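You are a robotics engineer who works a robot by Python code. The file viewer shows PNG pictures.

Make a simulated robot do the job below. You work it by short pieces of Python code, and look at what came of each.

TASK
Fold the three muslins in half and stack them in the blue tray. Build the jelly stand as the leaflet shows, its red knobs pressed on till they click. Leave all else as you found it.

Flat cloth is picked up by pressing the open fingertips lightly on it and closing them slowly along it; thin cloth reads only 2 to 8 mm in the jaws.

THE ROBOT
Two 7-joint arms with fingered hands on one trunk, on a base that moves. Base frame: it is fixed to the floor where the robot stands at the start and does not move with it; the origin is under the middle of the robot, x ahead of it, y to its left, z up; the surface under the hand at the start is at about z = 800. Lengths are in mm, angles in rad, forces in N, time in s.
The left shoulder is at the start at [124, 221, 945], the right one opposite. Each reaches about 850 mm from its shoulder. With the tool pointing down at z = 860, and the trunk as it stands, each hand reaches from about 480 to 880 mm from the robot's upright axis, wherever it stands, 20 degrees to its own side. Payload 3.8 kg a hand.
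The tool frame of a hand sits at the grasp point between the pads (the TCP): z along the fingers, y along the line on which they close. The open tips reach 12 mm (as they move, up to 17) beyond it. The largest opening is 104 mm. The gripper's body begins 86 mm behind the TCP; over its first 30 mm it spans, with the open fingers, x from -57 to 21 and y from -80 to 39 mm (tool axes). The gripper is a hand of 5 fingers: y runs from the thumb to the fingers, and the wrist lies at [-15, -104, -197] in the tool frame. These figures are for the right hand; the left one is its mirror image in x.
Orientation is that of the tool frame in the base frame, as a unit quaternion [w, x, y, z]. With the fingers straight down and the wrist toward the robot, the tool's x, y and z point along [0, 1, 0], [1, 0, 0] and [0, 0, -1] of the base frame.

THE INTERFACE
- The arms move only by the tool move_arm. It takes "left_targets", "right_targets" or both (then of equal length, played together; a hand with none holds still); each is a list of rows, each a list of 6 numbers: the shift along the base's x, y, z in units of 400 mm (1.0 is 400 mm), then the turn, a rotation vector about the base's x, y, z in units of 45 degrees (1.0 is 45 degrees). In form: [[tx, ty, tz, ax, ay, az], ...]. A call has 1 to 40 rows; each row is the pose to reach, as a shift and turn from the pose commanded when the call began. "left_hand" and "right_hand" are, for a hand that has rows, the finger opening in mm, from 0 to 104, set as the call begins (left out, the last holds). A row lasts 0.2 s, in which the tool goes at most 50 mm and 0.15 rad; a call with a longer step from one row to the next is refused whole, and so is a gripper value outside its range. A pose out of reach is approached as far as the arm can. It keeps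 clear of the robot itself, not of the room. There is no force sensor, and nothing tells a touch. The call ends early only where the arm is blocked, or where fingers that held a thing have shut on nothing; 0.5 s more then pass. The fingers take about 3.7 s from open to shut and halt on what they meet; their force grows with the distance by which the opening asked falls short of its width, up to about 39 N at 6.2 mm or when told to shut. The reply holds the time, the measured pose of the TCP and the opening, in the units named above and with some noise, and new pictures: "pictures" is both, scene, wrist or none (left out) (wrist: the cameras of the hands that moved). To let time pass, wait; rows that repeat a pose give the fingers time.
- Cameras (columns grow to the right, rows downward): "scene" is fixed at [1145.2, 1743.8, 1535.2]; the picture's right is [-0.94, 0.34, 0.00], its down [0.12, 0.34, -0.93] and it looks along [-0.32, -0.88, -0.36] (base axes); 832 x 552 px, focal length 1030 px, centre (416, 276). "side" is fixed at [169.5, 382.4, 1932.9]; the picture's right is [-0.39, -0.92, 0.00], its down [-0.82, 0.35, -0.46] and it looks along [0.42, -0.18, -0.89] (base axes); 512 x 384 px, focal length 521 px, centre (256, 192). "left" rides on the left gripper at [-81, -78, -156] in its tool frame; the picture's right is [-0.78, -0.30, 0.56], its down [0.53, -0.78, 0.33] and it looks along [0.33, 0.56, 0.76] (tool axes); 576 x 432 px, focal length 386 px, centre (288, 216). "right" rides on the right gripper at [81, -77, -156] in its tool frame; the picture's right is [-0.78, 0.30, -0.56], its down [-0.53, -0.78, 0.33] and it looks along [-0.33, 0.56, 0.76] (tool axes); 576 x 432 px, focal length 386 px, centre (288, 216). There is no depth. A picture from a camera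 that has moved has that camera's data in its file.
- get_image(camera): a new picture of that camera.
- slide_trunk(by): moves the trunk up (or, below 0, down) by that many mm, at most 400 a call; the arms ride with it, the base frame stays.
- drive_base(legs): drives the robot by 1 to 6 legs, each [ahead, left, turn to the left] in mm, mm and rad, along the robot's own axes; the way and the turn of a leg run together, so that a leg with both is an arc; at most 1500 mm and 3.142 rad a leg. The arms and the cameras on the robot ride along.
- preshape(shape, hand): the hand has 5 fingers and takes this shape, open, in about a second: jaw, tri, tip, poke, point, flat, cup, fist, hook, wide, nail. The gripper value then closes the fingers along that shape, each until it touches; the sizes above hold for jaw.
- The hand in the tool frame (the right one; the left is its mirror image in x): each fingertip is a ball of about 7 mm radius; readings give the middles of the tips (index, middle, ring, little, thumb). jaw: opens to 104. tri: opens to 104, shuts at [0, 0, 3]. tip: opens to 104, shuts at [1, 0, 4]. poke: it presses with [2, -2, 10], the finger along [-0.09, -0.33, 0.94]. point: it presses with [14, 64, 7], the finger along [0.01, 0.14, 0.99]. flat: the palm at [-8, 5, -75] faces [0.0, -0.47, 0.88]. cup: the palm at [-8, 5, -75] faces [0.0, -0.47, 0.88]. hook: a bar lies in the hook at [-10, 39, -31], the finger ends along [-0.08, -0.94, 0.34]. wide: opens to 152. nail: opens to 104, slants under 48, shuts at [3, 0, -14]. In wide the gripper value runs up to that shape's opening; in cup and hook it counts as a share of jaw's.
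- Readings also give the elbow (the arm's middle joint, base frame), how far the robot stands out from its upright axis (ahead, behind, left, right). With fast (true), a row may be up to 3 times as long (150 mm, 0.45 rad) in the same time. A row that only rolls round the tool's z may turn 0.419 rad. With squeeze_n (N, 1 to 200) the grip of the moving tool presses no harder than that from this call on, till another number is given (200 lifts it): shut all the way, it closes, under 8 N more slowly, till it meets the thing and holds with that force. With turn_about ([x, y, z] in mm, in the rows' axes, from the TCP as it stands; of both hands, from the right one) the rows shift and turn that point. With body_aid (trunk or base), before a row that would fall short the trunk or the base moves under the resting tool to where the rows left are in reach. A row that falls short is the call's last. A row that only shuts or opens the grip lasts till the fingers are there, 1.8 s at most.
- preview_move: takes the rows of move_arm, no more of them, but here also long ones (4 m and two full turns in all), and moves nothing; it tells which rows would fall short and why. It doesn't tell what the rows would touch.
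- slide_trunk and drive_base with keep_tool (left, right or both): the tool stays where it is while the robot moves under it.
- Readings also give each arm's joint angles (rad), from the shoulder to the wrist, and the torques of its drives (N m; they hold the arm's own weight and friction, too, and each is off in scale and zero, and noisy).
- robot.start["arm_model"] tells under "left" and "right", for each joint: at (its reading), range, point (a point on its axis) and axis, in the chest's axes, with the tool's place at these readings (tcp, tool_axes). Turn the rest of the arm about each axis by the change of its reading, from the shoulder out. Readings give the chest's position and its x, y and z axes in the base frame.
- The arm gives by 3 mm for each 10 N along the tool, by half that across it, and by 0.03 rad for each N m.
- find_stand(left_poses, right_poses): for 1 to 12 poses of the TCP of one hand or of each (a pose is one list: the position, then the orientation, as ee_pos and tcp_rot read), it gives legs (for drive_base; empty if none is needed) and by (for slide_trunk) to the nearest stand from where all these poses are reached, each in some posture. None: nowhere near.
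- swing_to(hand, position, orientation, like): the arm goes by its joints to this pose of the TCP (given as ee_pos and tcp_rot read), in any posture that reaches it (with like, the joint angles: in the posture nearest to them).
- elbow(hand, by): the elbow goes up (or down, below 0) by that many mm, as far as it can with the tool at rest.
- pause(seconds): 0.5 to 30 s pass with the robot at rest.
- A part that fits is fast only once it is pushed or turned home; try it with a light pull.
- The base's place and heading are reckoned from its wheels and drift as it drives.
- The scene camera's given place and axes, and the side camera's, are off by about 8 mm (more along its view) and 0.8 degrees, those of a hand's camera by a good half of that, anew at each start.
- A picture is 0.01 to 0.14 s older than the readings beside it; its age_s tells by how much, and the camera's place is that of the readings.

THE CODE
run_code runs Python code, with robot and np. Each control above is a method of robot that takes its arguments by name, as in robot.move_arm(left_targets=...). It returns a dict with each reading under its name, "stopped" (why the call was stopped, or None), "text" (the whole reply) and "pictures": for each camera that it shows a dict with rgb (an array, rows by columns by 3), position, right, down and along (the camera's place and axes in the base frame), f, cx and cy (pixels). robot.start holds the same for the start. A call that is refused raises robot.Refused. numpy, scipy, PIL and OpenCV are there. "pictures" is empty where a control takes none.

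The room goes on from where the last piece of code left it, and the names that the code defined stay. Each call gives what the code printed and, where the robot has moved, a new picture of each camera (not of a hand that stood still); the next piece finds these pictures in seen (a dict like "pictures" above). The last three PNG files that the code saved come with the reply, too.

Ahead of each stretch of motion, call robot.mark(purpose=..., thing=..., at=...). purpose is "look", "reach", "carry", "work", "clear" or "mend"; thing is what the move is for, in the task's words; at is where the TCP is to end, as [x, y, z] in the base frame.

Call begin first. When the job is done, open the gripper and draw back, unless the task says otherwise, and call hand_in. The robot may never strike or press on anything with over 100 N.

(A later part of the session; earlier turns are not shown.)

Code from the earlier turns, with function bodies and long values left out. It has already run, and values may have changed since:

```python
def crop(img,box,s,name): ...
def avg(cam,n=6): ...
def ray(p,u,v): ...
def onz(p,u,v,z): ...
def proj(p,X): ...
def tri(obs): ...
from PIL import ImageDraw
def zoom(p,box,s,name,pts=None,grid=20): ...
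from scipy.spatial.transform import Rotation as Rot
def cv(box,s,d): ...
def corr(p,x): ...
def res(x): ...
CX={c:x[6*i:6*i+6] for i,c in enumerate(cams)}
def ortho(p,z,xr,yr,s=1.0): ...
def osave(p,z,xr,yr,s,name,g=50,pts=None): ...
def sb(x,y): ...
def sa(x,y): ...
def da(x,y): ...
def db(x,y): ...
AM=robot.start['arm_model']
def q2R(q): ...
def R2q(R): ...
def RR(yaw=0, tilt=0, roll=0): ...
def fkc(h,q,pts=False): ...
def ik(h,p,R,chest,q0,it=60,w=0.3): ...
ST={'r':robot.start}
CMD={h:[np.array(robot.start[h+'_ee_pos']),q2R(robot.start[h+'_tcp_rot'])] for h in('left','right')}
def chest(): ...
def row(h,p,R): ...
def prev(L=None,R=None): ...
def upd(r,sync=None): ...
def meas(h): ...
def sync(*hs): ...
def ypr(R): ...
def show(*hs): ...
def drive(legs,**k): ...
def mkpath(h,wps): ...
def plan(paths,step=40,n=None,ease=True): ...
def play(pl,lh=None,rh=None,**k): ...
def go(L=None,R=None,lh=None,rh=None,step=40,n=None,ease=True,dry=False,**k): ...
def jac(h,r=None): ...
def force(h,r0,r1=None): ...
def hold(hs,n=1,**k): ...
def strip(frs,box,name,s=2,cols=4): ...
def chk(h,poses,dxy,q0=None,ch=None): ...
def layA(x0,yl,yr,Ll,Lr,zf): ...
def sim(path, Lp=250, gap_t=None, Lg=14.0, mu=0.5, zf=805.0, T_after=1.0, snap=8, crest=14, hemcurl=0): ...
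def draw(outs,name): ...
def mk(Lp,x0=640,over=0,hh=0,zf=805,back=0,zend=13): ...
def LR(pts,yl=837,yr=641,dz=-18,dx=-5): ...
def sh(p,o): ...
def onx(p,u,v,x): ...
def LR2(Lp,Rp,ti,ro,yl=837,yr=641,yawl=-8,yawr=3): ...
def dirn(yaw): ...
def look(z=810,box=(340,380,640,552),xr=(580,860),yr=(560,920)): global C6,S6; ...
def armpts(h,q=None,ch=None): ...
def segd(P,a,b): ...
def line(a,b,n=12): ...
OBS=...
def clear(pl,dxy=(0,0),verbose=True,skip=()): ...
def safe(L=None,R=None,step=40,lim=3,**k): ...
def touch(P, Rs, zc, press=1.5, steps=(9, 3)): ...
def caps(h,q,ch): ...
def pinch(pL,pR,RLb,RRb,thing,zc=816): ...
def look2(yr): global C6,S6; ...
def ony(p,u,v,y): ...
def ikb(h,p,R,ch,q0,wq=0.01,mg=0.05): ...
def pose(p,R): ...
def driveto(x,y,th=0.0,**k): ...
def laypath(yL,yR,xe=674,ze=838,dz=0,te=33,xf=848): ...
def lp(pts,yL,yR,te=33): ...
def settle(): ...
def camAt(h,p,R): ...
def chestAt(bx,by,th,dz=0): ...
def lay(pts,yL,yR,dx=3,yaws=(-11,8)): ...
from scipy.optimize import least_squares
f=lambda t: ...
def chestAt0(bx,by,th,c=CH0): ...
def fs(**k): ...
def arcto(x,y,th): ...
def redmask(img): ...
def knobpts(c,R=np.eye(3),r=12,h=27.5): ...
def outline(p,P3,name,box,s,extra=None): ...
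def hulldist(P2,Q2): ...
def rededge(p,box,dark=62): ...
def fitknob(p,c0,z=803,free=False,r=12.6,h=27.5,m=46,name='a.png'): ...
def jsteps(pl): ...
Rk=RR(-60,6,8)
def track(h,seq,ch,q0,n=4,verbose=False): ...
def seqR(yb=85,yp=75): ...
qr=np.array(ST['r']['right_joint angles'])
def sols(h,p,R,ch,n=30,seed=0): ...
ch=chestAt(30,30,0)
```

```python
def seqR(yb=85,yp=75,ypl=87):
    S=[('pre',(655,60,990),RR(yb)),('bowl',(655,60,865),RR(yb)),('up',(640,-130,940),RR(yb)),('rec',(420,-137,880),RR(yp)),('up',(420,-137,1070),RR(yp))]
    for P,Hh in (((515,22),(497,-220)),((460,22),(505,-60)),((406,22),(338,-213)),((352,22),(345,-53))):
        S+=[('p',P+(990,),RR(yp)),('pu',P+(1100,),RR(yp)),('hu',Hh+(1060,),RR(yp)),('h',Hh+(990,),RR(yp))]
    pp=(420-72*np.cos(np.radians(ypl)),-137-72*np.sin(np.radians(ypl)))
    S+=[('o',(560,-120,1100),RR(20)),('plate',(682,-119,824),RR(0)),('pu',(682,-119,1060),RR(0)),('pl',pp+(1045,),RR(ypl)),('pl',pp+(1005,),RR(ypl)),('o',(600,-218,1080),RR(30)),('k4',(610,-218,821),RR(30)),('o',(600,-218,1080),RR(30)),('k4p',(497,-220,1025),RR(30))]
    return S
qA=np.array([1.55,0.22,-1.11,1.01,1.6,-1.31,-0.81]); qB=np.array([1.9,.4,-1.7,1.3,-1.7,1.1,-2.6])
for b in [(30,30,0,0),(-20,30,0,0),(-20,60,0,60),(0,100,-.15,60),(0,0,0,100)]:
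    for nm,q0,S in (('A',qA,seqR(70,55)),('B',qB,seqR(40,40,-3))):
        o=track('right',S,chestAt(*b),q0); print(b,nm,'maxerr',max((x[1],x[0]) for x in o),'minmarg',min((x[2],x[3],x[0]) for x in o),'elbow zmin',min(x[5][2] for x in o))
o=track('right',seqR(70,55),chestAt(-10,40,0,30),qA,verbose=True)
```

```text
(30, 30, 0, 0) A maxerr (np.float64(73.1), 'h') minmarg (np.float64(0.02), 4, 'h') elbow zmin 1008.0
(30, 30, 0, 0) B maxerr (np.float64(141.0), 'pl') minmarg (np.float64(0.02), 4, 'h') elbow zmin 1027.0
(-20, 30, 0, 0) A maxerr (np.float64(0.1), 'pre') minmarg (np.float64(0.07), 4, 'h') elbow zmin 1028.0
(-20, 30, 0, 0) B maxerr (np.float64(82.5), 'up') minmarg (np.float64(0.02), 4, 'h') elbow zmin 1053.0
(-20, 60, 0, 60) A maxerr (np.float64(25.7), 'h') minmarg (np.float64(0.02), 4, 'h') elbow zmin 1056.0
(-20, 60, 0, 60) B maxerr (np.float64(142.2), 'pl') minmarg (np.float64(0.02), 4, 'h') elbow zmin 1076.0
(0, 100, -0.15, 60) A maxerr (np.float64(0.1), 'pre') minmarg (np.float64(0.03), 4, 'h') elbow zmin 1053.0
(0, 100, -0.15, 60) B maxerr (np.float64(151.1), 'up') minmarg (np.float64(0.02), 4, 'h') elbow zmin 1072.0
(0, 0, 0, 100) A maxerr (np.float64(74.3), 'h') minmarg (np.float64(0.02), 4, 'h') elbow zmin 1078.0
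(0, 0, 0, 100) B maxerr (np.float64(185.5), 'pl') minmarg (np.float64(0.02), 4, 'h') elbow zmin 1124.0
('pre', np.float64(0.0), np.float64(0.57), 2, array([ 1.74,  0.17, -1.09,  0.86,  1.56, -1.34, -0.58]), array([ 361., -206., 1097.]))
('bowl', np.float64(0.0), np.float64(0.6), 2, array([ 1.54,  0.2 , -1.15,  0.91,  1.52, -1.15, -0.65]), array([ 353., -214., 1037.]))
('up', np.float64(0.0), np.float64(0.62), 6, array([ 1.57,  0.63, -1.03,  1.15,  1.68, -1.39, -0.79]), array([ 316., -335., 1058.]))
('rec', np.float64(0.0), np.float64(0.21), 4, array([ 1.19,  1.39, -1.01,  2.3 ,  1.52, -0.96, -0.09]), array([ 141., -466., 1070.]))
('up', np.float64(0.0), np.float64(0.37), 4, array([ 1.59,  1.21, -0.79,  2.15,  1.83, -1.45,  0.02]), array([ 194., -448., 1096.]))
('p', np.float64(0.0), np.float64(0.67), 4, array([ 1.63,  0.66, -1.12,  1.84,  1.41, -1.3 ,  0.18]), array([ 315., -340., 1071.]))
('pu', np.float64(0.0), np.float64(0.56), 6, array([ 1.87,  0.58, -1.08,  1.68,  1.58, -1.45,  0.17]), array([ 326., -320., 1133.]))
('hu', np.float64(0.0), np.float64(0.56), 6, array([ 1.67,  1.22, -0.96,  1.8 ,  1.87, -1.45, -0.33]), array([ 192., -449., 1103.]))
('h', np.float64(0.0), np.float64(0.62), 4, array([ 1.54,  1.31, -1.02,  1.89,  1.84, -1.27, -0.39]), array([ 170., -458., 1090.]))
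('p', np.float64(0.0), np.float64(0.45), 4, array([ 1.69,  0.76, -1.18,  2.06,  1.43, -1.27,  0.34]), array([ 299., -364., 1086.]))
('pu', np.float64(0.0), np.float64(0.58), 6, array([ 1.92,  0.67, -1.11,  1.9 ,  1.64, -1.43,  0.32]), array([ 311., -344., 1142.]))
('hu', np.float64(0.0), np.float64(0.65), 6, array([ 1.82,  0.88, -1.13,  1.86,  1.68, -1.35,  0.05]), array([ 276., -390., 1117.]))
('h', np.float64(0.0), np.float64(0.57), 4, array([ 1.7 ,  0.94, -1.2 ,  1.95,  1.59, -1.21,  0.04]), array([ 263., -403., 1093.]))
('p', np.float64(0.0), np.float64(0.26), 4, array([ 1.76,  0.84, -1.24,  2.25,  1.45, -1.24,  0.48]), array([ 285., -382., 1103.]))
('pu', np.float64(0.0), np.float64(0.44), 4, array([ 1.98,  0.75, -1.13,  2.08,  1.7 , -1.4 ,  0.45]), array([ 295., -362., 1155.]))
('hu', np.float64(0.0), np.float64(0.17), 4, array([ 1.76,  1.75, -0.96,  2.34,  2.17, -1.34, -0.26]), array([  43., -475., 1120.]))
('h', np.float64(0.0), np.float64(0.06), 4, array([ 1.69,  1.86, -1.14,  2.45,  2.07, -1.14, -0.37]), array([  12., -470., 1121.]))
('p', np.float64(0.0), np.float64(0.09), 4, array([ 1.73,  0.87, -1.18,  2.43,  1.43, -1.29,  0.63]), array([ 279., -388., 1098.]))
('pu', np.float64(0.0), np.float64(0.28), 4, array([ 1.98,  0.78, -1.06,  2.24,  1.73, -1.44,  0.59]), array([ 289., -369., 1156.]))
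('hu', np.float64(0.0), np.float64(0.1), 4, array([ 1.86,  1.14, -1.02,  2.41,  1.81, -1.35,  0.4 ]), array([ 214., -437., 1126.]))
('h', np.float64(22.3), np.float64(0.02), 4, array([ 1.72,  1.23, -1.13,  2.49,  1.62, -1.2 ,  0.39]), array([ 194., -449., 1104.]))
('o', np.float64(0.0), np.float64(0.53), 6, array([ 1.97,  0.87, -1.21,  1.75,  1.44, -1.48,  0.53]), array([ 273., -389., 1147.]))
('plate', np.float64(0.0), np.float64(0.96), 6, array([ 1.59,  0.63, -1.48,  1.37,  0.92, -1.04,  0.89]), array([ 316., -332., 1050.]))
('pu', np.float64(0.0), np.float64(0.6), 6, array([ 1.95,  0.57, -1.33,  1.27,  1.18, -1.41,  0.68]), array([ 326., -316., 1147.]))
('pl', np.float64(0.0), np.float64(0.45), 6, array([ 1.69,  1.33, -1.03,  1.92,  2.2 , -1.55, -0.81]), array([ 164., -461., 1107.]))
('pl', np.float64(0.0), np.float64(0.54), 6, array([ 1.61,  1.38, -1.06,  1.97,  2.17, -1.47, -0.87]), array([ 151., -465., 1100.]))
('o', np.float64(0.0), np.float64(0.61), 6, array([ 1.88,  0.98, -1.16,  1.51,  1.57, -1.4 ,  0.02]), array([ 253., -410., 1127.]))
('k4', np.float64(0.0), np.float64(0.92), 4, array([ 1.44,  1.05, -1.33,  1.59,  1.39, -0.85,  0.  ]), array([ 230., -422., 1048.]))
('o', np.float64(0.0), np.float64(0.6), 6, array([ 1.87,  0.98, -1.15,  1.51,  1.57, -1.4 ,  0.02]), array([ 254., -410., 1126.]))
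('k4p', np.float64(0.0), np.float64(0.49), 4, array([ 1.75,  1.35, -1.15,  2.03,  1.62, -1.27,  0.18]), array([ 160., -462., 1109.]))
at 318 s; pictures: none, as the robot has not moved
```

```python
def swingsim(h,q0,q1,ch,n=20,other=None):
    best={};T=[]
    for t in np.linspace(0,1,n+1):
        q=q0+t*(q1-q0); Cp=caps(h,q,ch); p,R=fkc(h,q); p=ch[1]@p+ch[0]; R=ch[1]@R; T.append(np.r_[p,R[:,2]*100])
        Cp['fing']=(p+R@[-15,20,-90],p,45)
        for k,(a,b,rad) in Cp.items():
            for o,(Pp,ro) in OBS.items():
                d=segd(Pp,a,b).min()-rad-ro
                if d<best.get(o,(1e9,))[0]: best[o]=(round(d),k,round(t,2))
            if other:
                for k2,(a2,b2,r2) in other.items():
                    d=segd(line(a,b,6),a2,b2).min()-rad-r2
                    if d<best.get('LR',(1e9,))[0]: best['LR']=(round(d),k,k2,round(t,2))
    return best,np.array(T).round(0)
def rob2w(p,b=None):
    b=b if b is not None else ST['r']['robot x, y, heading']; c_,s_=np.cos(b[2]),np.sin(b[2])
    return np.array([b[0]+c_*p[0]-s_*p[1],b[1]+s_*p[0]+c_*p[1],p[2]])
hd=np.degrees(ST['r']['robot x, y, heading'][2])
ql=np.array(ST['r']['left_joint angles'])
for rest,yw in (((400,380,990),-25),((430,350,990),-30),((420,400,960),-20)):
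    pL=rob2w(rest)
    o=track('left',[('a',CMD['left'][0],Rk),('b',CMD['left'][0]+[-20,0,110],Rk),('c',pL,RR(yw+hd,6,8))],chest(),ql); print(pL.round(0),o[-1])
qL=o[-1][4]
for tp,yw in (((620,0,1020),70),((560,-40,1060),70),((600,-60,1080),60)):
    pR=rob2w(tp); q1,e=ikb('right',pR,RR(yw+hd),chest(),np.array([1.74,.17,-1.09,.86,1.56,-1.34,-.58]))
    b,T=swingsim('right',qr,q1,chest(),10,caps('left',qL,chest())); print(pR.round(0),q1.round(2),round(e,1),b); print(T)
```

```text
[585. 738. 990.] ('c', np.float64(0.0), np.float64(0.2), 4, array([ 1.2 ,  2.23, -0.81,  2.31,  2.08, -0.76, -0.3 ]), array([ 210.,  992., 1180.]))
[601. 699. 990.] ('c', np.float64(0.0), np.float64(0.24), 4, array([ 1.08,  2.09, -0.67,  2.27,  2.01, -0.78, -0.25]), array([ 256.,  993., 1174.]))
[612. 749. 960.] ('c', np.float64(0.0), np.float64(0.23), 4, array([ 1.07,  2.21, -0.82,  2.28,  1.95, -0.64, -0.19]), array([ 230.,  988., 1191.]))
[ 635.  302. 1020.] [ 1.78  0.32 -1.05  1.15  1.59 -1.44 -0.41] 0.0 {'posts': (96, 'upper', np.float64(1.0)), 'leaflet': (42, 'fing', np.float64(0.8)), 'LR': (129, 'fing', 'palm_i', np.float64(0.3))}
[[ 641.  356.  949.   20.   -5.  -98.]
 [ 629.  456.  965.    9.   49.  -86.]
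 [ 629.  533. 1038.    7.   89.  -45.]
 [ 648.  556. 1140.   16.   98.   11.]
 [ 686.  518. 1234.   36.   73.   58.]
 [ 730.  434. 1282.   60.   24.   76.]
 [ 765.  338. 1268.   77.  -26.   58.]
 [ 777.  267. 1202.   80.  -58.   11.]
 [ 757.  241. 1115.   66.  -61.  -44.]
 [ 706.  261. 1045.   37.  -36.  -86.]
 [ 635.  302. 1020.   -0.    0. -100.]]
[ 564.  289. 1060.] [ 1.78  0.51 -0.98  1.46  1.66 -1.52 -0.26] 0.1 {'posts': (84, 'elbow', np.float64(1.0)), 'leaflet': (64, 'fing', np.float64(0.0)), 'LR': (129, 'fing', 'palm_i', np.float64(0.2))}
[[ 641.  356.  949.   20.   -5.  -98.]
 [ 620.  460.  966.    8.   52.  -85.]
 [ 612.  536. 1044.    5.   91.  -41.]
 [ 625.  556. 1151.   15.   97.   17.]
 [ 657.  513. 1245.   36.   69.   63.]
 [ 696.  427. 1292.   61.   19.   77.]
 [ 726.  333. 1277.   79.  -29.   54.]
 [ 732.  267. 1215.   82.  -56.    5.]
 [ 705.  244. 1136.   68.  -55.  -49.]
 [ 646.  260. 1078.   38.  -31.  -87.]
 [ 564.  289. 1060.   -0.    0. -100.]]
[ 593.  255. 1080.] [ 1.85  0.48 -1.    1.31  1.59 -1.52 -0.2 ] 0.1 {'posts': (88, 'elbow', np.float64(1.0)), 'leaflet': (64, 'fing', np.float64(0.0)), 'LR': (136, 'fing', 'palm_i', np.float64(0.2))}
[[ 641.  356.  949.   20.   -5.  -98.]
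 [ 627.  456.  972.   10.   51.  -85.]
 [ 625.  529. 1053.    8.   91.  -41.]
 [ 640.  545. 1163.   18.   97.   17.]
 [ 672.  498. 1263.   37.   67.   64.]
 [ 708.  406. 1315.   59.   16.   79.]
 [ 736.  305. 1305.   74.  -35.   57.]
 [ 742.  231. 1244.   76.  -64.    8.]
 [ 719.  204. 1165.   63.  -62.  -47.]
 [ 667.  220. 1102.   35.  -35.  -87.]
 [ 593.  255. 1080.   -0.    0. -100.]]
at 318 s; pictures: none, as the robot has not moved
```

```python
for b in [(-75,30,0,0),(-60,0,0,0),(-90,-60,0.15,0),(-90,-100,0.25,0),(-70,-100,0.2,-40)]:
    for yb,yp in ((35,35),(40,45)):
        S=seqR(yb,yp,-3); o=track('right',S,chestAt(*b),qB); print(b,yb,yp,'maxerr',max((x[1],x[0]) for x in o),'minmarg',sorted((x[2],x[3],x[0]) for x in o)[:3],'elbow zmin',min(x[5][2] for x in o))
o=track('right',seqR(35,40,-3),chestAt(-75,0,0.05,0),qB,verbose=True)
```

```text
(-75, 30, 0, 0) 35 35 maxerr (np.float64(100.6), 'up') minmarg [(np.float64(0.02), 7, 'bowl'), (np.float64(0.02), 7, 'h'), (np.float64(0.02), 7, 'hu')] elbow zmin 1040.0
(-75, 30, 0, 0) 40 45 maxerr (np.float64(148.0), 'up') minmarg [(np.float64(0.02), 7, 'bowl'), (np.float64(0.02), 7, 'h'), (np.float64(0.02), 7, 'h')] elbow zmin 1039.0
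(-60, 0, 0, 0) 35 35 maxerr (np.float64(61.1), 'o') minmarg [(np.float64(0.02), 7, 'bowl'), (np.float64(0.02), 7, 'h'), (np.float64(0.02), 7, 'hu')] elbow zmin 1052.0
(-60, 0, 0, 0) 40 45 maxerr (np.float64(106.6), 'up') minmarg [(np.float64(0.02), 7, 'bowl'), (np.float64(0.02), 7, 'h'), (np.float64(0.02), 7, 'h')] elbow zmin 1044.0
(-90, -60, 0.15, 0) 35 35 maxerr (np.float64(28.9), 'up') minmarg [(np.float64(0.02), 7, 'bowl'), (np.float64(0.02), 7, 'k4'), (np.float64(0.02), 7, 'o')] elbow zmin 1059.0
(-90, -60, 0.15, 0) 40 45 maxerr (np.float64(79.7), 'bowl') minmarg [(np.float64(0.02), 7, 'bowl'), (np.float64(0.02), 7, 'h'), (np.float64(0.02), 7, 'hu')] elbow zmin 1059.0
(-90, -100, 0.25, 0) 35 35 maxerr (np.float64(17.6), 'h') minmarg [(np.float64(0.02), 4, 'h'), (np.float64(0.05), 7, 'o'), (np.float64(0.05), 7, 'o')] elbow zmin 1067.0
(-90, -100, 0.25, 0) 40 45 maxerr (np.float64(33.7), 'up') minmarg [(np.float64(0.02), 7, 'bowl'), (np.float64(0.02), 7, 'h'), (np.float64(0.02), 7, 'hu')] elbow zmin 1066.0
(-70, -100, 0.2, -40) 35 35 maxerr (np.float64(11.0), 'pre') minmarg [(np.float64(0.04), 4, 'h'), (np.float64(0.05), 7, 'pre'), (np.float64(0.06), 7, 'o')] elbow zmin 1037.0
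(-70, -100, 0.2, -40) 40 45 maxerr (np.float64(27.7), 'pre') minmarg [(np.float64(0.02), 7, 'bowl'), (np.float64(0.02), 7, 'h'), (np.float64(0.02), 7, 'hu')] elbow zmin 1037.0
('pre', np.float64(23.6), np.float64(0.05), 7, array([ 2.  ,  0.12, -1.57,  0.81, -1.57,  1.06, -2.95]), array([ 303., -210., 1129.]))
('bowl', np.float64(16.5), np.float64(0.02), 7, array([ 1.8 ,  0.09, -1.61,  0.74, -1.61,  0.9 , -2.98]), array([ 308., -200., 1070.]))
('up', np.float64(68.1), np.float64(0.02), 7, array([ 1.87,  0.63, -1.49,  1.15, -1.55,  1.06, -2.98]), array([ 275., -354., 1092.]))
('rec', np.float64(0.0), np.float64(0.25), 7, array([ 1.84,  1.24, -1.59,  2.2 , -1.78,  0.97, -2.75]), array([ 151., -479., 1075.]))
('up', np.float64(0.0), np.float64(0.18), 7, array([ 2.11,  1.1 , -1.32,  1.99, -1.41,  1.37, -2.82]), array([ 176., -458., 1127.]))
('p', np.float64(0.0), np.float64(0.32), 7, array([ 2.  ,  0.56, -1.49,  1.61, -1.67,  1.16, -2.68]), array([ 279., -334., 1125.]))
('pu', np.float64(0.0), np.float64(0.22), 7, array([ 2.16,  0.46, -1.4 ,  1.41, -1.53,  1.34, -2.78]), array([ 276., -310., 1171.]))
('hu', np.float64(60.0), np.float64(0.02), 7, array([ 1.93,  1.09, -1.19,  1.68, -1.44,  1.41, -2.98]), array([ 184., -457., 1102.]))
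('h', np.float64(60.1), np.float64(0.02), 7, array([ 1.66,  1.15, -1.07,  1.79, -1.54,  1.3 , -2.98]), array([ 172., -467., 1066.]))
('p', np.float64(0.0), np.float64(0.46), 7, array([ 1.86,  0.62, -1.31,  1.84, -1.8 ,  1.31, -2.55]), array([ 276., -351., 1094.]))
('pu', np.float64(0.0), np.float64(0.38), 7, array([ 2.1 ,  0.54, -1.28,  1.64, -1.59,  1.42, -2.62]), array([ 272., -331., 1158.]))
('hu', np.float64(0.0), np.float64(0.17), 7, array([ 2.03,  0.74, -1.33,  1.65, -1.56,  1.33, -2.83]), array([ 252., -382., 1131.]))
('h', np.float64(0.0), np.float64(0.21), 7, array([ 1.94,  0.8 , -1.42,  1.75, -1.64,  1.19, -2.79]), array([ 246., -396., 1107.]))
('p', np.float64(0.0), np.float64(0.48), 4, array([ 2.04,  0.7 , -1.46,  2.03, -1.73,  1.23, -2.38]), array([ 258., -372., 1131.]))
('pu', np.float64(0.0), np.float64(0.52), 7, array([ 2.21,  0.62, -1.35,  1.84, -1.51,  1.39, -2.48]), array([ 254., -352., 1177.]))
('hu', np.float64(0.0), np.float64(0.07), 7, array([ 2.06,  1.49, -1.17,  2.25, -1.25,  1.41, -2.93]), array([  76., -505., 1096.]))
('h', np.float64(0.0), np.float64(0.03), 7, array([ 1.92,  1.61, -1.25,  2.38, -1.36,  1.23, -2.97]), array([  45., -511., 1083.]))
('p', np.float64(0.0), np.float64(0.3), 4, array([ 1.99,  0.72, -1.37,  2.21, -1.76,  1.33, -2.24]), array([ 256., -378., 1122.]))
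('pu', np.float64(0.0), np.float64(0.51), 4, array([ 2.2 ,  0.65, -1.27,  2.  , -1.5 ,  1.45, -2.34]), array([ 249., -361., 1176.]))
('hu', np.float64(0.0), np.float64(0.3), 4, array([ 2.12,  0.96, -1.26,  2.22, -1.48,  1.4 , -2.44]), array([ 205., -431., 1140.]))
('h', np.float64(0.0), np.float64(0.17), 4, array([ 2.01,  1.02, -1.37,  2.34, -1.65,  1.27, -2.4 ]), array([ 198., -444., 1115.]))
('o', np.float64(0.0), np.float64(0.32), 7, array([ 2.16,  0.7 , -1.41,  1.43, -1.64,  1.41, -2.68]), array([ 248., -374., 1159.]))
('plate', np.float64(0.0), np.float64(0.66), 7, array([ 1.78,  0.43, -1.7 ,  1.01, -1.96,  0.94, -2.34]), array([ 297., -301., 1062.]))
('pu', np.float64(0.0), np.float64(0.38), 7, array([ 2.13,  0.3 , -1.59,  0.75, -1.73,  1.28, -2.62]), array([ 290., -264., 1163.]))
('pl', np.float64(0.0), np.float64(0.16), 4, array([ 2.38,  1.07, -1.51,  2.35, -1.61,  1.65, -1.78]), array([ 166., -453., 1164.]))
('pl', np.float64(0.0), np.float64(0.08), 4, array([ 2.31,  1.1 , -1.56,  2.43, -1.71,  1.6 , -1.73]), array([ 166., -458., 1149.]))
('o', np.float64(67.9), np.float64(0.02), 7, array([ 2.09,  0.79, -1.4 ,  1.19, -1.49,  1.35, -2.98]), array([ 239., -395., 1141.]))
('k4', np.float64(57.4), np.float64(0.02), 7, array([ 1.7 ,  0.9 , -1.57,  1.36, -1.61,  0.83, -2.98]), array([ 229., -418., 1050.]))
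('o', np.float64(67.4), np.float64(0.02), 7, array([ 2.05,  0.78, -1.33,  1.19, -1.53,  1.38, -2.98]), array([ 242., -393., 1134.]))
('k4p', np.float64(0.0), np.float64(0.06), 7, array([ 1.95,  1.16, -1.31,  1.8 , -1.55,  1.31, -2.94]), array([ 169., -467., 1100.]))
at 318 s; pictures: none, as the robot has not moved
```

```python
pL=rob2w((470,290,1000)); RL=RR(-12+hd,6,8)
o=track('left',[('a',CMD['left'][0],Rk),('b',CMD['left'][0]+[-20,0,110],Rk),('c',pL,RL)],chest(),ql); print(pL.round(0),o[-1]); qL=o[-1][4]
pR=rob2w((590,-20,1070)); RRt=RR(70+hd); q1,e=ikb('right',pR,RRt,chest(),np.array([1.85,.3,-1.2,1.2,1.5,-1.4,-.4])); print(pR,q1.round(2),e)
def linedev(T):
    a,b=T[0,:3],T[-1,:3]; return segd(T[:,:3],a,b).max()
for ps in ((640,300,1060),(620,300,1100),(600,280,1150)):
  for yw,tl in ((-14,30),(-14,45),(-14,60),(10,45),(-30,50)):
    q=qr.copy()
    p0,R0_=CMD['right']
    for t in np.linspace(0,1,7)[1:]:
        Rt=Rot.from_rotvec(t*Rot.from_matrix(RR(yw,tl)@R0_.T).as_rotvec()).as_matrix()@R0_
        q,e=ikb('right',p0+t*(np.array(ps)-p0),Rt,chest(),q)
    b,T=swingsim('right',q,q1,chest(),12,caps('left',qL,chest())); print(ps,yw,tl,round(e,1),q.round(2),'dev',round(linedev(T)),'zmin',T[:,2].min(),{k:v[0] for k,v in b.items()})
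```

```text
[ 614.  628. 1000.] ('c', np.float64(0.0), np.float64(0.19), 4, array([ 1.15,  1.53, -0.5 ,  2.32,  1.32, -1.32,  0.55]), array([ 375.,  972., 1077.]))
[ 599.67531046  295.74507778 1070.        ] [ 1.87  0.41 -1.06  1.26  1.68 -1.49 -0.33] 0.013428979255526222
(640, 300, 1060) -14 30 0.0 [ 2.49  0.49 -2.01  1.87 -2.24  0.98 -1.57] dev 314 zmin 1051.0 {'posts': 93, 'leaflet': 99, 'LR': 52}
(640, 300, 1060) -14 45 0.0 [ 2.44  0.52 -2.05  2.01 -2.69  1.1  -1.27] dev 294 zmin 1025.0 {'posts': 93, 'leaflet': 97, 'LR': 45}
(640, 300, 1060) -14 60 16.5 [ 2.79  0.08 -2.52  2.05 -2.81  1.2  -0.56] dev 315 zmin 957.0 {'posts': 93, 'leaflet': 89, 'LR': -41}
(640, 300, 1060) 10 45 0.0 [ 2.26  0.79 -1.92  1.97 -2.81  0.52 -1.55] dev 301 zmin 1060.0 {'posts': 92, 'leaflet': 99, 'LR': 139}
(640, 300, 1060) -30 50 0.0 [ 2.48  0.27 -2.11  1.93 -2.58  1.44 -1.1 ] dev 312 zmin 981.0 {'posts': 93, 'leaflet': 93, 'LR': -23}
(620, 300, 1100) -14 30 0.0 [ 2.57  0.54 -1.96  1.9  -2.13  1.01 -1.66] dev 303 zmin 1070.0 {'posts': 93, 'leaflet': 107, 'LR': 72}
(620, 300, 1100) -14 45 0.0 [ 2.53  0.57 -2.01  2.06 -2.58  1.09 -1.35] dev 287 zmin 1066.0 {'posts': 93, 'leaflet': 107, 'LR': 52}
(620, 300, 1100) -14 60 3.7 [ 2.92  0.15 -2.51  2.13 -2.81  1.14 -0.58] dev 309 zmin 997.0 {'posts': 93, 'leaflet': 108, 'LR': -8}
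(620, 300, 1100) 10 45 0.0 [ 2.38  0.83 -1.93  2.02 -2.63  0.52 -1.65] dev 289 zmin 1070.0 {'posts': 93, 'leaflet': 107, 'LR': 146}
(620, 300, 1100) -30 50 0.0 [ 2.58  0.33 -2.07  1.98 -2.5   1.43 -1.17] dev 306 zmin 1021.0 {'posts': 93, 'leaflet': 104, 'LR': -11}
(600, 280, 1150) -14 30 0.0 [ 2.65  0.62 -1.92  1.89 -1.99  1.02 -1.81] dev 290 zmin 1070.0 {'posts': 93, 'leaflet': 116, 'LR': 120}
(600, 280, 1150) -14 45 0.0 [ 2.63  0.67 -1.97  2.07 -2.44  1.04 -1.49] dev 275 zmin 1070.0 {'posts': 93, 'leaflet': 117, 'LR': 92}
(600, 280, 1150) -14 60 1.2 [ 2.92  0.45 -2.39  2.18 -2.81  1.08 -0.87] dev 280 zmin 1069.0 {'posts': 93, 'leaflet': 116, 'LR': 35}
(600, 280, 1150) 10 45 0.0 [ 2.54  0.9  -1.95  2.02 -2.33  0.47 -1.86] dev 270 zmin 1070.0 {'posts': 93, 'leaflet': 116, 'LR': 186}
(600, 280, 1150) -30 50 0.0 [ 2.68  0.44 -2.03  2.02 -2.43  1.39 -1.28] dev 300 zmin 1070.0 {'posts': 93, 'leaflet': 114, 'LR': 36}
at 318 s; pictures: none, as the robot has not moved
```

```python
pl0=CMD['left'][0]
L=[(pl0+[0,0,30],Rk),(pl0+[-25,0,115],Rk),(np.array([760,665,985.]),RR(-48,6,8)),(pL,RL)]
pr0,Rr0=CMD['right']
Rs_=RR(8,42)
def slerp(Ra,Rb,t): return Rot.from_rotvec(t*Rot.from_matrix(Rb@Ra.T).as_rotvec()).as_matrix()@Ra
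pe=np.array([620,280,1150.])
Rr=[(pr0+t*(pe-pr0),slerp(Rr0,Rs_,t)) for t in (0.1,0.35,0.7,1)]
ok=safe(L=L,R=Rr,step=40); print(ok)
if ok:
    robot.mark(purpose='carry',thing='red knob',at=list(pL))
    r=go(L=L,R=Rr,step=40); print(r['stopped']); show('left','right')
```

```text
clear {('left', 'leaflet'): (70, 'palm_i', 4)} ikerr {'left': np.float64(0.0), 'right': np.float64(0.0)} {'left': array([ 1.17,  1.53, -0.53,  2.32,  1.33, -1.32,  0.55]), 'right': array([ 2.34,  0.84, -1.73,  1.93, -2.2 ,  0.6 , -2.07])}
True
None
left [ 613.3  628.4 1000. ] ypr [-35.7   5.8   8. ] gap 16.8 dev [-0.2  0.5  0. ] q [1.175, 1.534, -0.529, 2.323, 1.328, -1.323, 0.552] tq [5.7, 3.19, 10.74, -1.64, -0.68, 0.39, -0.01] elbow [375.0, 973.1, 1077.1]
right [ 620.3  279.9 1150.1] ypr [ 8.  41.9 -0. ] gap 21.6 dev [ 0.3 -0.1  0.1] q [2.529, 0.812, -1.943, 1.925, -2.215, 0.511, -1.943] tq [12.31, -1.62, 7.48, -3.65, -0.45, -0.55, -0.21] elbow [131.9, 67.9, 1209.8]
base [66.8, 549.8, -0.411] chest [102.5, 532.1, 1080.7] t 321.5
at 321 s; pictures: scene, right, left, side
```

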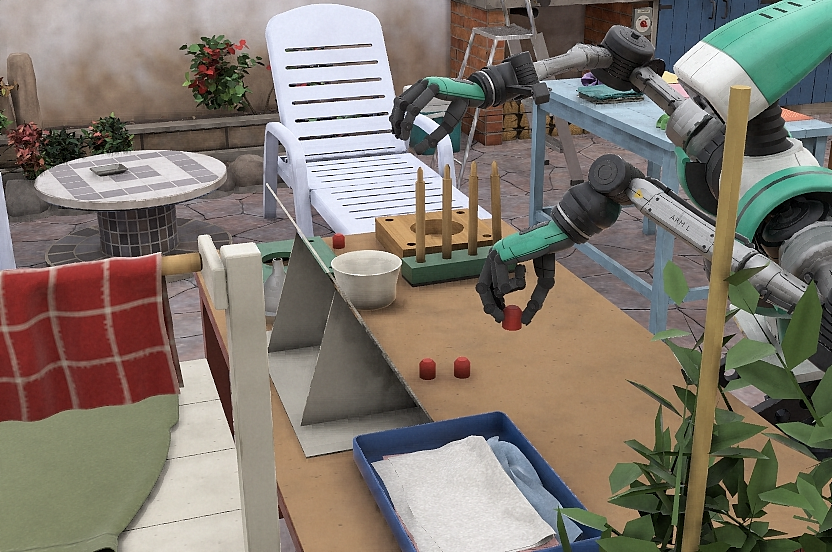

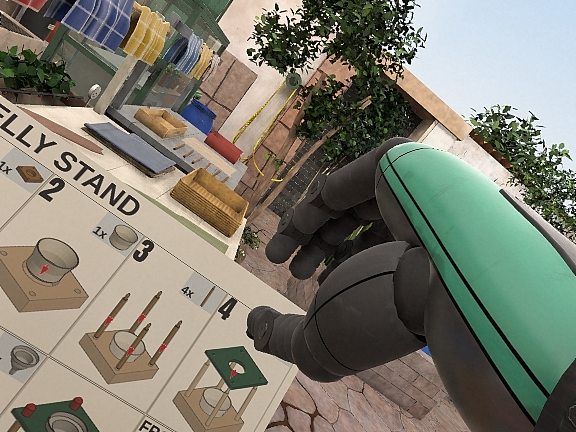

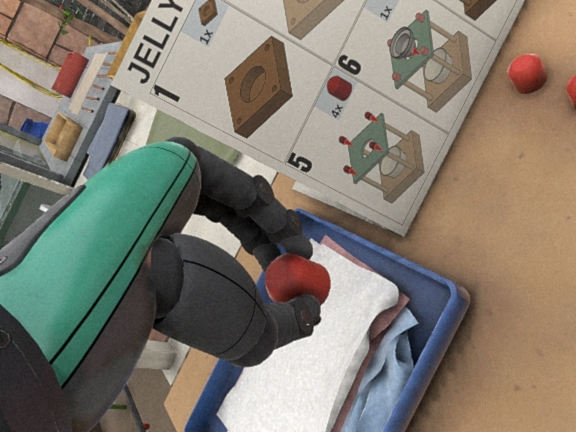

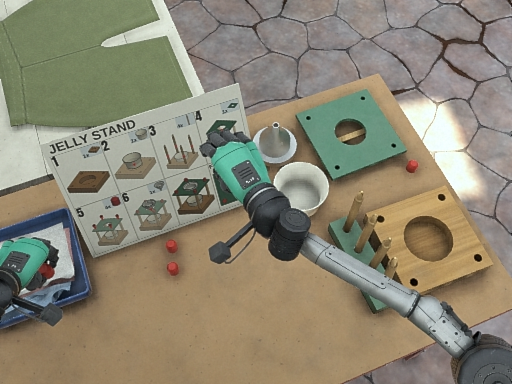

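```python
qr=np.array(ST['r']['right_joint angles']); ql=np.array(ST['r']['left_joint angles'])
qf=qr.copy(); qf[4]+=np.pi; qf[5]*=-1; qf[6]+=np.pi
for t in (0,.3,.5,.7):
  for pe2 in ((620,280,1150),(620,260,1110),(640,290,1110)):
    Rt=slerp(Rs_,RRt,t); q,e=ikb('right',pe2,Rt,chest(),qf+t*(q1-qf))
    b,T=swingsim('right',qr,q,chest(),12,caps('left',ql,chest())); print(t,pe2,ypr(Rt),round(e,1),q.round(2),'dev',round(linedev(T)),'zmin',T[:,2].min(),{k:v[0] for k,v in b.items()})
```

```text
0 (620, 280, 1150) [ 8. 42.  0.] 0.0 [ 2.53  0.81 -1.94  1.93  0.92 -0.51  1.2 ] dev 135 zmin 1149.0 {'posts': 207, 'leaflet': 179, 'LR': 185}
0 (620, 260, 1110) [ 8. 42.  0.] 0.0 [ 2.43  0.88 -1.94  1.96  0.77 -0.48  1.25] dev 113 zmin 1110.0 {'posts': 181, 'leaflet': 158, 'LR': 188}
0 (640, 290, 1110) [ 8. 42.  0.] 0.0 [ 2.38  0.77 -1.9   1.91  0.72 -0.53  1.33] dev 126 zmin 1110.0 {'posts': 180, 'leaflet': 142, 'LR': 179}
0.3 (620, 280, 1150) [21.1 29.5 -3.5] 0.1 [ 2.22  0.77 -1.52  1.7   1.57 -0.75  0.32] dev 189 zmin 1150.0 {'posts': 155, 'leaflet': 170, 'LR': 191}
0.3 (620, 260, 1110) [21.1 29.5 -3.5] 0.1 [ 2.17  0.84 -1.57  1.75  1.54 -0.66  0.29] dev 157 zmin 1110.0 {'posts': 156, 'leaflet': 151, 'LR': 191}
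0.3 (640, 290, 1110) [21.1 29.5 -3.5] 0.1 [ 2.19  0.73 -1.59  1.7   1.48 -0.65  0.38] dev 158 zmin 1110.0 {'posts': 143, 'leaflet': 137, 'LR': 183}
0.5 (620, 280, 1150) [28.6 21.  -3.9] 0.1 [ 2.08  0.65 -1.29  1.51  1.7  -1.01  0.02] dev 236 zmin 1150.0 {'posts': 121, 'leaflet': 159, 'LR': 189}
0.5 (620, 260, 1110) [28.6 21.  -3.9] 0.1 [ 2.02  0.73 -1.32  1.57  1.69 -0.95 -0.02] dev 206 zmin 1110.0 {'posts': 120, 'leaflet': 140, 'LR': 190}
0.5 (640, 290, 1110) [28.6 21.  -3.9] 0.1 [ 2.03  0.63 -1.34  1.51  1.64 -0.93  0.03] dev 206 zmin 1110.0 {'posts': 109, 'leaflet': 126, 'LR': 186}
0.7 (620, 280, 1150) [35.7 12.4 -3.1] 0.0 [ 2.03  0.5  -1.15  1.28  1.73 -1.28 -0.19] dev 282 zmin 1150.0 {'posts': 109, 'leaflet': 150, 'LR': 192}
0.7 (620, 260, 1110) [35.7 12.4 -3.1] 0.0 [ 1.95  0.58 -1.16  1.35  1.73 -1.22 -0.22] dev 252 zmin 1110.0 {'posts': 98, 'leaflet': 131, 'LR': 190}
0.7 (640, 290, 1110) [35.7 12.4 -3.1] 0.0 [ 1.97  0.48 -1.18  1.29  1.7  -1.2  -0.19] dev 253 zmin 1110.0 {'posts': 98, 'leaflet': 117, 'LR': 187}
at 321 s; pictures: none, as the robot has not moved
```

```python
Rt=slerp(Rs_,RRt,.3); pe2=np.array([620,260,1115.]); q,e=ikb('right',pe2,Rt,chest(),qf+.3*(q1-qf))
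robot.mark(purpose='reach',thing='bowl of the jelly stand',at=[613,-15,1115])
try:
    r=upd(robot.swing_to(hand='right',position=[float(x) for x in pe2],orientation=[float(x) for x in R2q(Rt)],like=[float(x) for x in q])); sync('right'); print(r['stopped']); show('right')
    if r['right_joint angles'][4]>0 and not r['stopped']:
        r=drive([arcto(-10,30,0)]); print(r['stopped']); settle(); show('left','right')
except robot.Refused as e: print('refused',e)
```

```text
None
right [ 620.3  259.9 1114.7] ypr [21.2 29.4 -3.6] gap 21.6 dev [0. 0. 0.] q [2.101, 0.831, -1.477, 1.738, 1.511, -0.719, 0.279] tq [13.98, -0.03, 8.2, -1.44, -0.15, 1.03, -0.25] elbow [161.9, 52.1, 1141.1]
base [66.8, 549.8, -0.411] chest [102.1, 532.4, 1082.1] t 326.4
None
left [458.  314.7 999.8] ypr [-11.9   5.8   8. ] gap 15.5 dev [0. 0. 0.] q [1.171, 1.536, -0.532, 2.323, 1.325, -1.318, 0.552] tq [5.54, 3.41, 10.75, -1.31, -0.6, 0.41, 0.05] elbow [100.1, 534.1, 1079.1]
right [ 612.6  -19.6 1115. ] ypr [44.9 29.4 -3.5] gap 21.6 dev [0. 0. 0.] q [2.101, 0.831, -1.477, 1.738, 1.51, -0.717, 0.278] tq [13.56, -0.48, 8.35, -1.63, -0.2, 1.04, -0.19] elbow [276.9, -394.9, 1141.0]
base [-9.7, 19.0, 0.006] chest [28.5, 21.2, 1082.0] t 330.2
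at 330 s; pictures: scene, right, left, side
```

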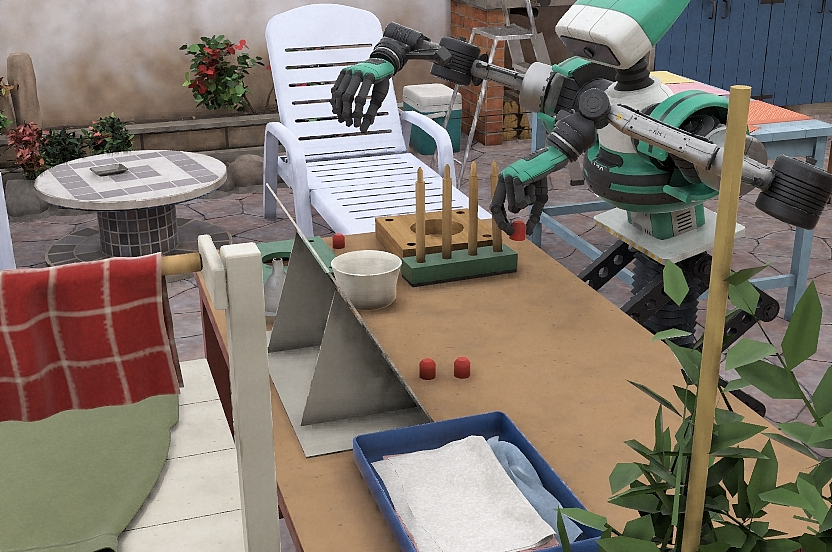

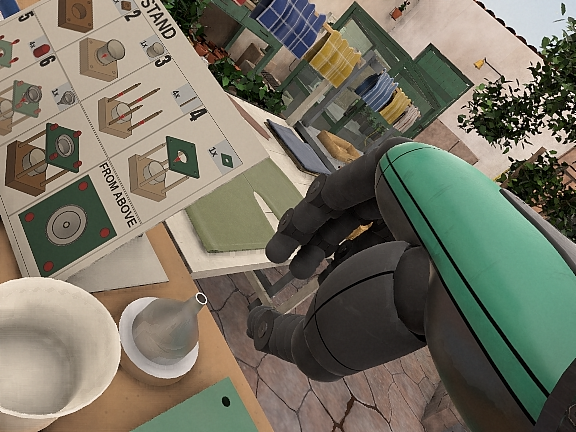

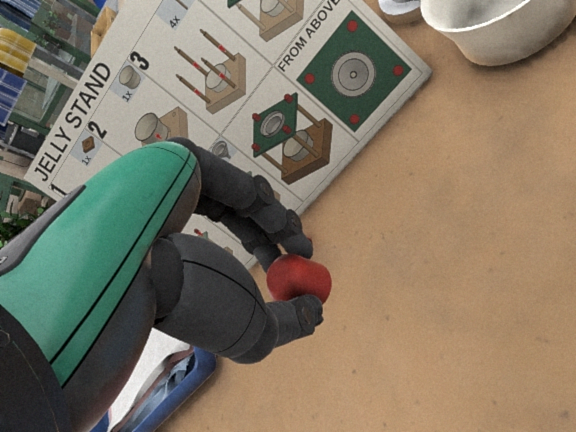

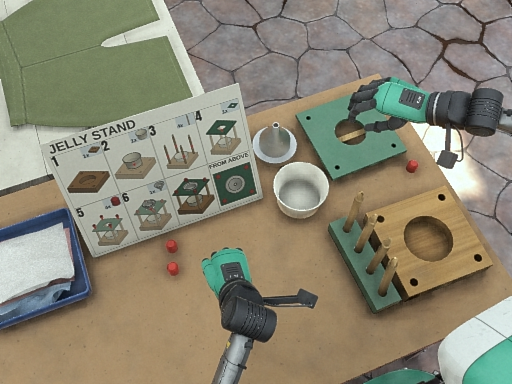

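```python
from scipy.ndimage import map_coordinates, gaussian_filter
def circ(c,r,n=72,R=None):
    a=np.linspace(0,2*np.pi,n,endpoint=False); P=np.c_[r*np.cos(a),r*np.sin(a),np.zeros(n)]
    return (P if R is None else P@R.T)+np.array(c,float)
def edges(p,U,N,k=4,sign=0,ch=None,sig=.7,thr=4):
    # U: n x2 px, N: n x2 unit normals ; returns edge points, strengths
    img=p['rgb'].astype(float); H,Wd=img.shape[:2]
    s=np.arange(-k,k+.01,.25); X=U[:,None,:]+s[None,:,None]*N[:,None,:]
    if ch is None: chans=[img[...,i] for i in range(3)]
    else: chans=[img@np.array(ch,float)]
    G=[]
    for c_ in chans:
        v=map_coordinates(gaussian_filter(c_,sig),[X[...,1],X[...,0]],order=3,mode='nearest'); G.append(np.gradient(v,.25,axis=1))
    G=np.array(G); g=np.sqrt((G**2).mean(0)) if sign==0 else sign*G.mean(0)
    i=g[:,1:-1].argmax(1)+1; n=np.arange(len(U)); a,b,c_=g[n,i-1],g[n,i],g[n,i+1]
    off=np.clip((a-c_)/(2*(a-2*b+c_)-1e-9),-1,1); ss=s[i]+.25*off
    ok=(b>thr)&(i>1)&(i<len(s)-2)&(U[:,0]>k+1)&(U[:,0]<Wd-k-2)&(U[:,1]>k+1)&(U[:,1]<H-k-2)
    return U+ss[:,None]*N,ok
def cedge(p,c,r,k=4,sign=0,n=72,mask=None,R=None,**kw):
    U=proj(p,circ(c,r,n,R)); T=np.roll(U,-1,0)-np.roll(U,1,0); N=np.c_[T[:,1],-T[:,0]]; N/=np.linalg.norm(N,axis=1)[:,None]
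    if ((U-U.mean(0))*N).sum()<0: N=-N
    E,ok=edges(p,U,N,k,sign,**kw)
    if mask is not None: ok&=mask(E)
    return E[ok]
def onzs(p,E,z): return np.array([onz(p,u,v,z) for u,v in E])
def cfit(p,c,r,ks=(6,3),sign=0,freer=True,mask=None,n=72,**kw):
    c=np.array(c,float)
    for k in ks:
        E=cedge(p,c,r,k,sign,n,mask,**kw); P=onzs(p,E,c[2])[:,:2]
        f=lambda x: np.linalg.norm(P-x[:2],axis=1)-(x[2] if freer else r)
        s=least_squares(f,np.r_[c[:2],r],loss='cauchy',f_scale=.4); c[:2]=s.x[:2]
        if freer: r=s.x[2]
    return c.round(1),round(r,1),round(float(np.median(np.abs(s.fun))),2),E
def shw(p,P3,E,box,s,name):
    box=tuple(int(b) for b in box); im=outline(p,P3,None,box,s); d=ImageDraw.Draw(im)
    if E is not None:
        for a,b in E:
            x,y=(a-box[0]+.5)*s,(b-box[1]+.5)*s; d.ellipse([x-1,y-1,x+1,y+1],fill=(255,255,0))
    if name: im.save(name)
    return im
s1=corr(avg('scene'),CX['scene']); d1=corr(avg('side'),CX['side']); r1=avg('right'); l1=avg('left')
HR=[(r1,meas('right'))]
for nm,p in(('side',d1),('scene',s1),('right',r1)):
    c_,rr,res,E=cfit(p,(655,48+(12 if nm=='right' else 0),880+(4 if nm=='right' else 0)),62.5,ks=(8,3) if nm=='right' else (3,2),sign=-1); print(nm,c_,rr,res,len(E))
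    if nm=='right': shw(p,[circ(c_,rr)],E,(0,250,240,432),4,'a.png')
zoom(d1,(310,170,510,330),6,'b.png'); zoom(s1,(320,150,540,320),5,'c.png')
```

```text
side [655.2  48.3 880. ] 63.2 1.71 11
scene [656.4  55.6 880. ] 61.8 0.87 17
right [648.3  66.3 884. ] 61.1 1.32 15
at 330 s; pictures: a.png, b.png, c.png
```

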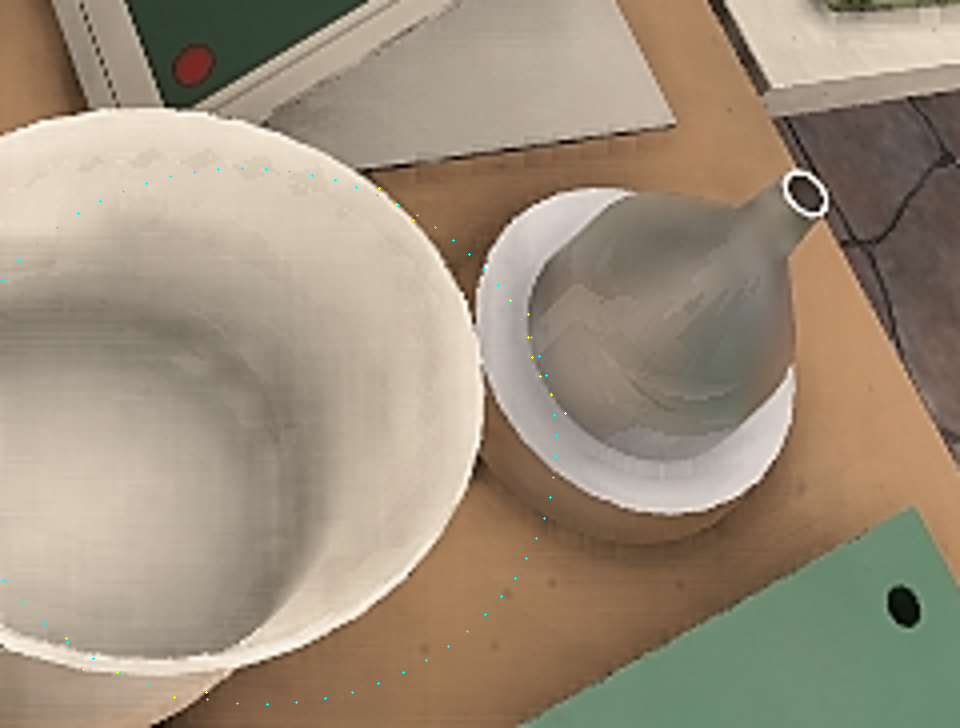

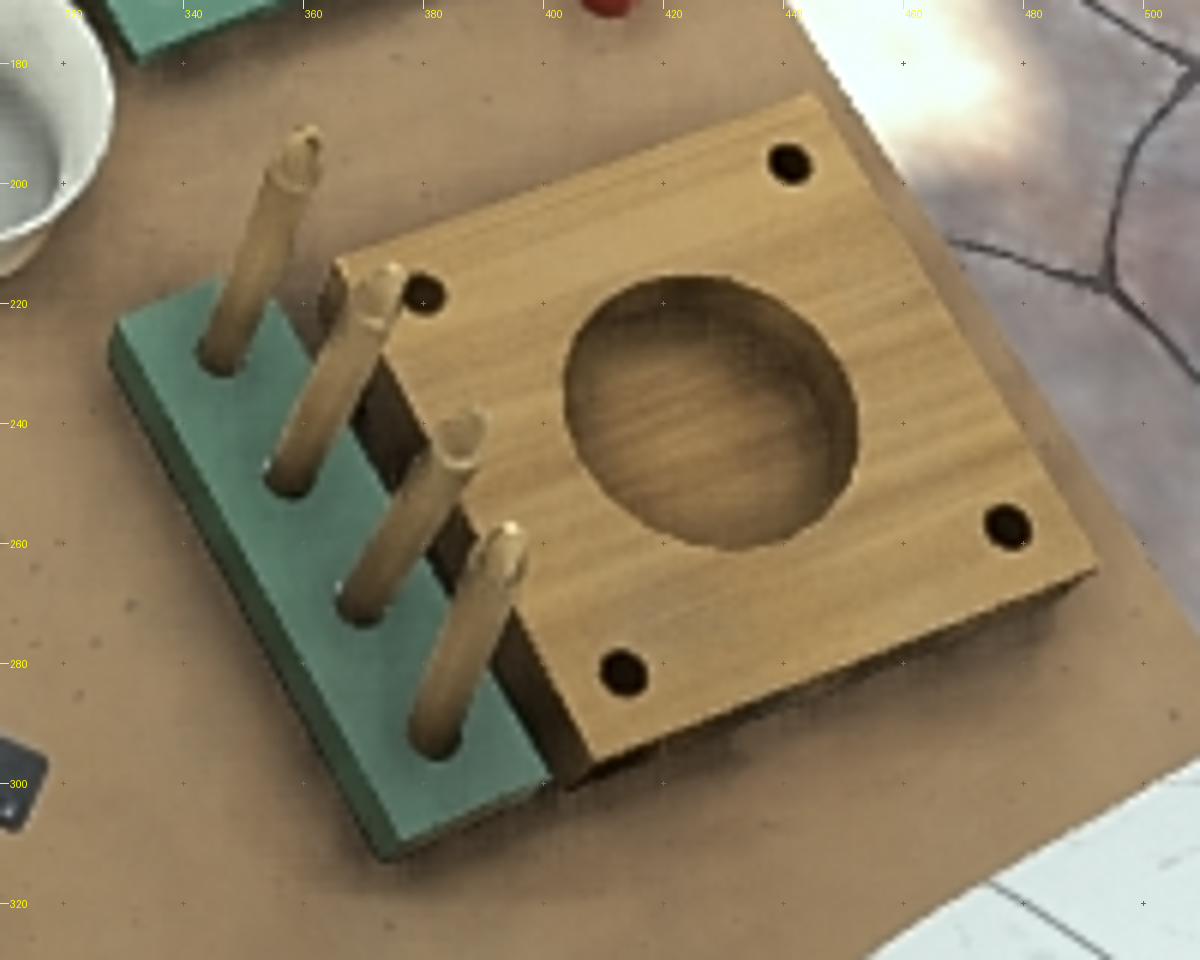

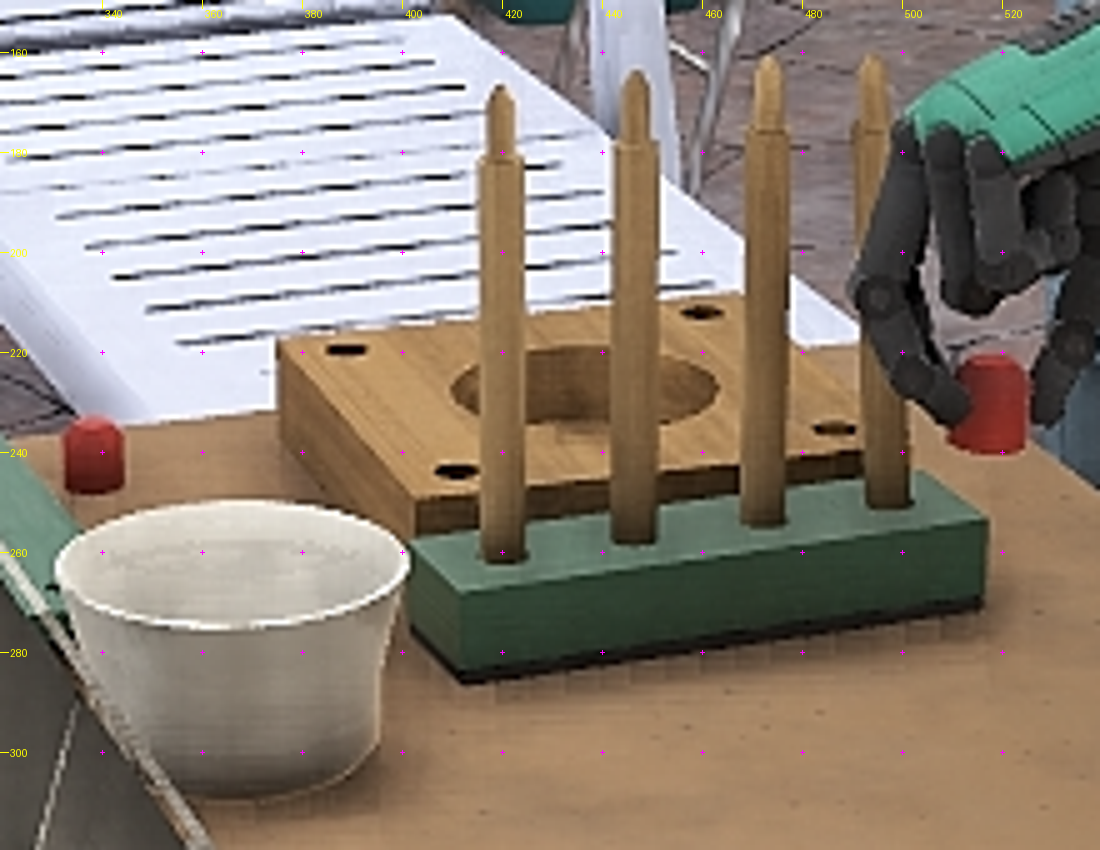

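```python
print('plate hole',onz(r1,225.8,401.3,829.5),'funnel tip',onz(r1,201,298,902))
for z in (880,884,890):
    P=onzs(r1,[(37,277),(100,303),(120,345),(100,394),(45,418),(0,411),(0,282)],z)[:,:2]
    s=least_squares(lambda x:np.linalg.norm(P-x[:2],axis=1)-x[2],[650,50,60]); print(z,s.x.round(1),s.fun.round(1))
# fingertips seen by the fixed cameras
T={h:np.array(ST['r'][h+'_fingertips'])@meas(h)[1].T+meas(h)[0] for h in('left','right')}
outline(s1,[T['right']-[0,0,4]],'a.png',(320,50,420,150),8)
outline(d1,[T['right']-[0,0,4]],'b.png',(330,60,430,150),8)
outline(s1,[T['left']-[0,0,4],knobpts(meas('left')[0]+[0,0,-22])],'c.png',(480,180,560,260),10)
```

```text
plate hole [832.08942671 -32.72455098 829.5       ] funnel tip [802.29246105  78.44369609 902.        ]
880 [634.7  84.6  64.8] [-0.2 -0.2  0.1  0.1  0.2 -0.4  0.4]
884 [632.4  82.9  64. ] [-0.2 -0.2  0.1  0.1  0.2 -0.4  0.4]
890 [629.   80.3  62.8] [-0.2 -0.2  0.1  0.1  0.2 -0.3  0.4]
at 330 s; pictures: a.png, b.png, c.png
```

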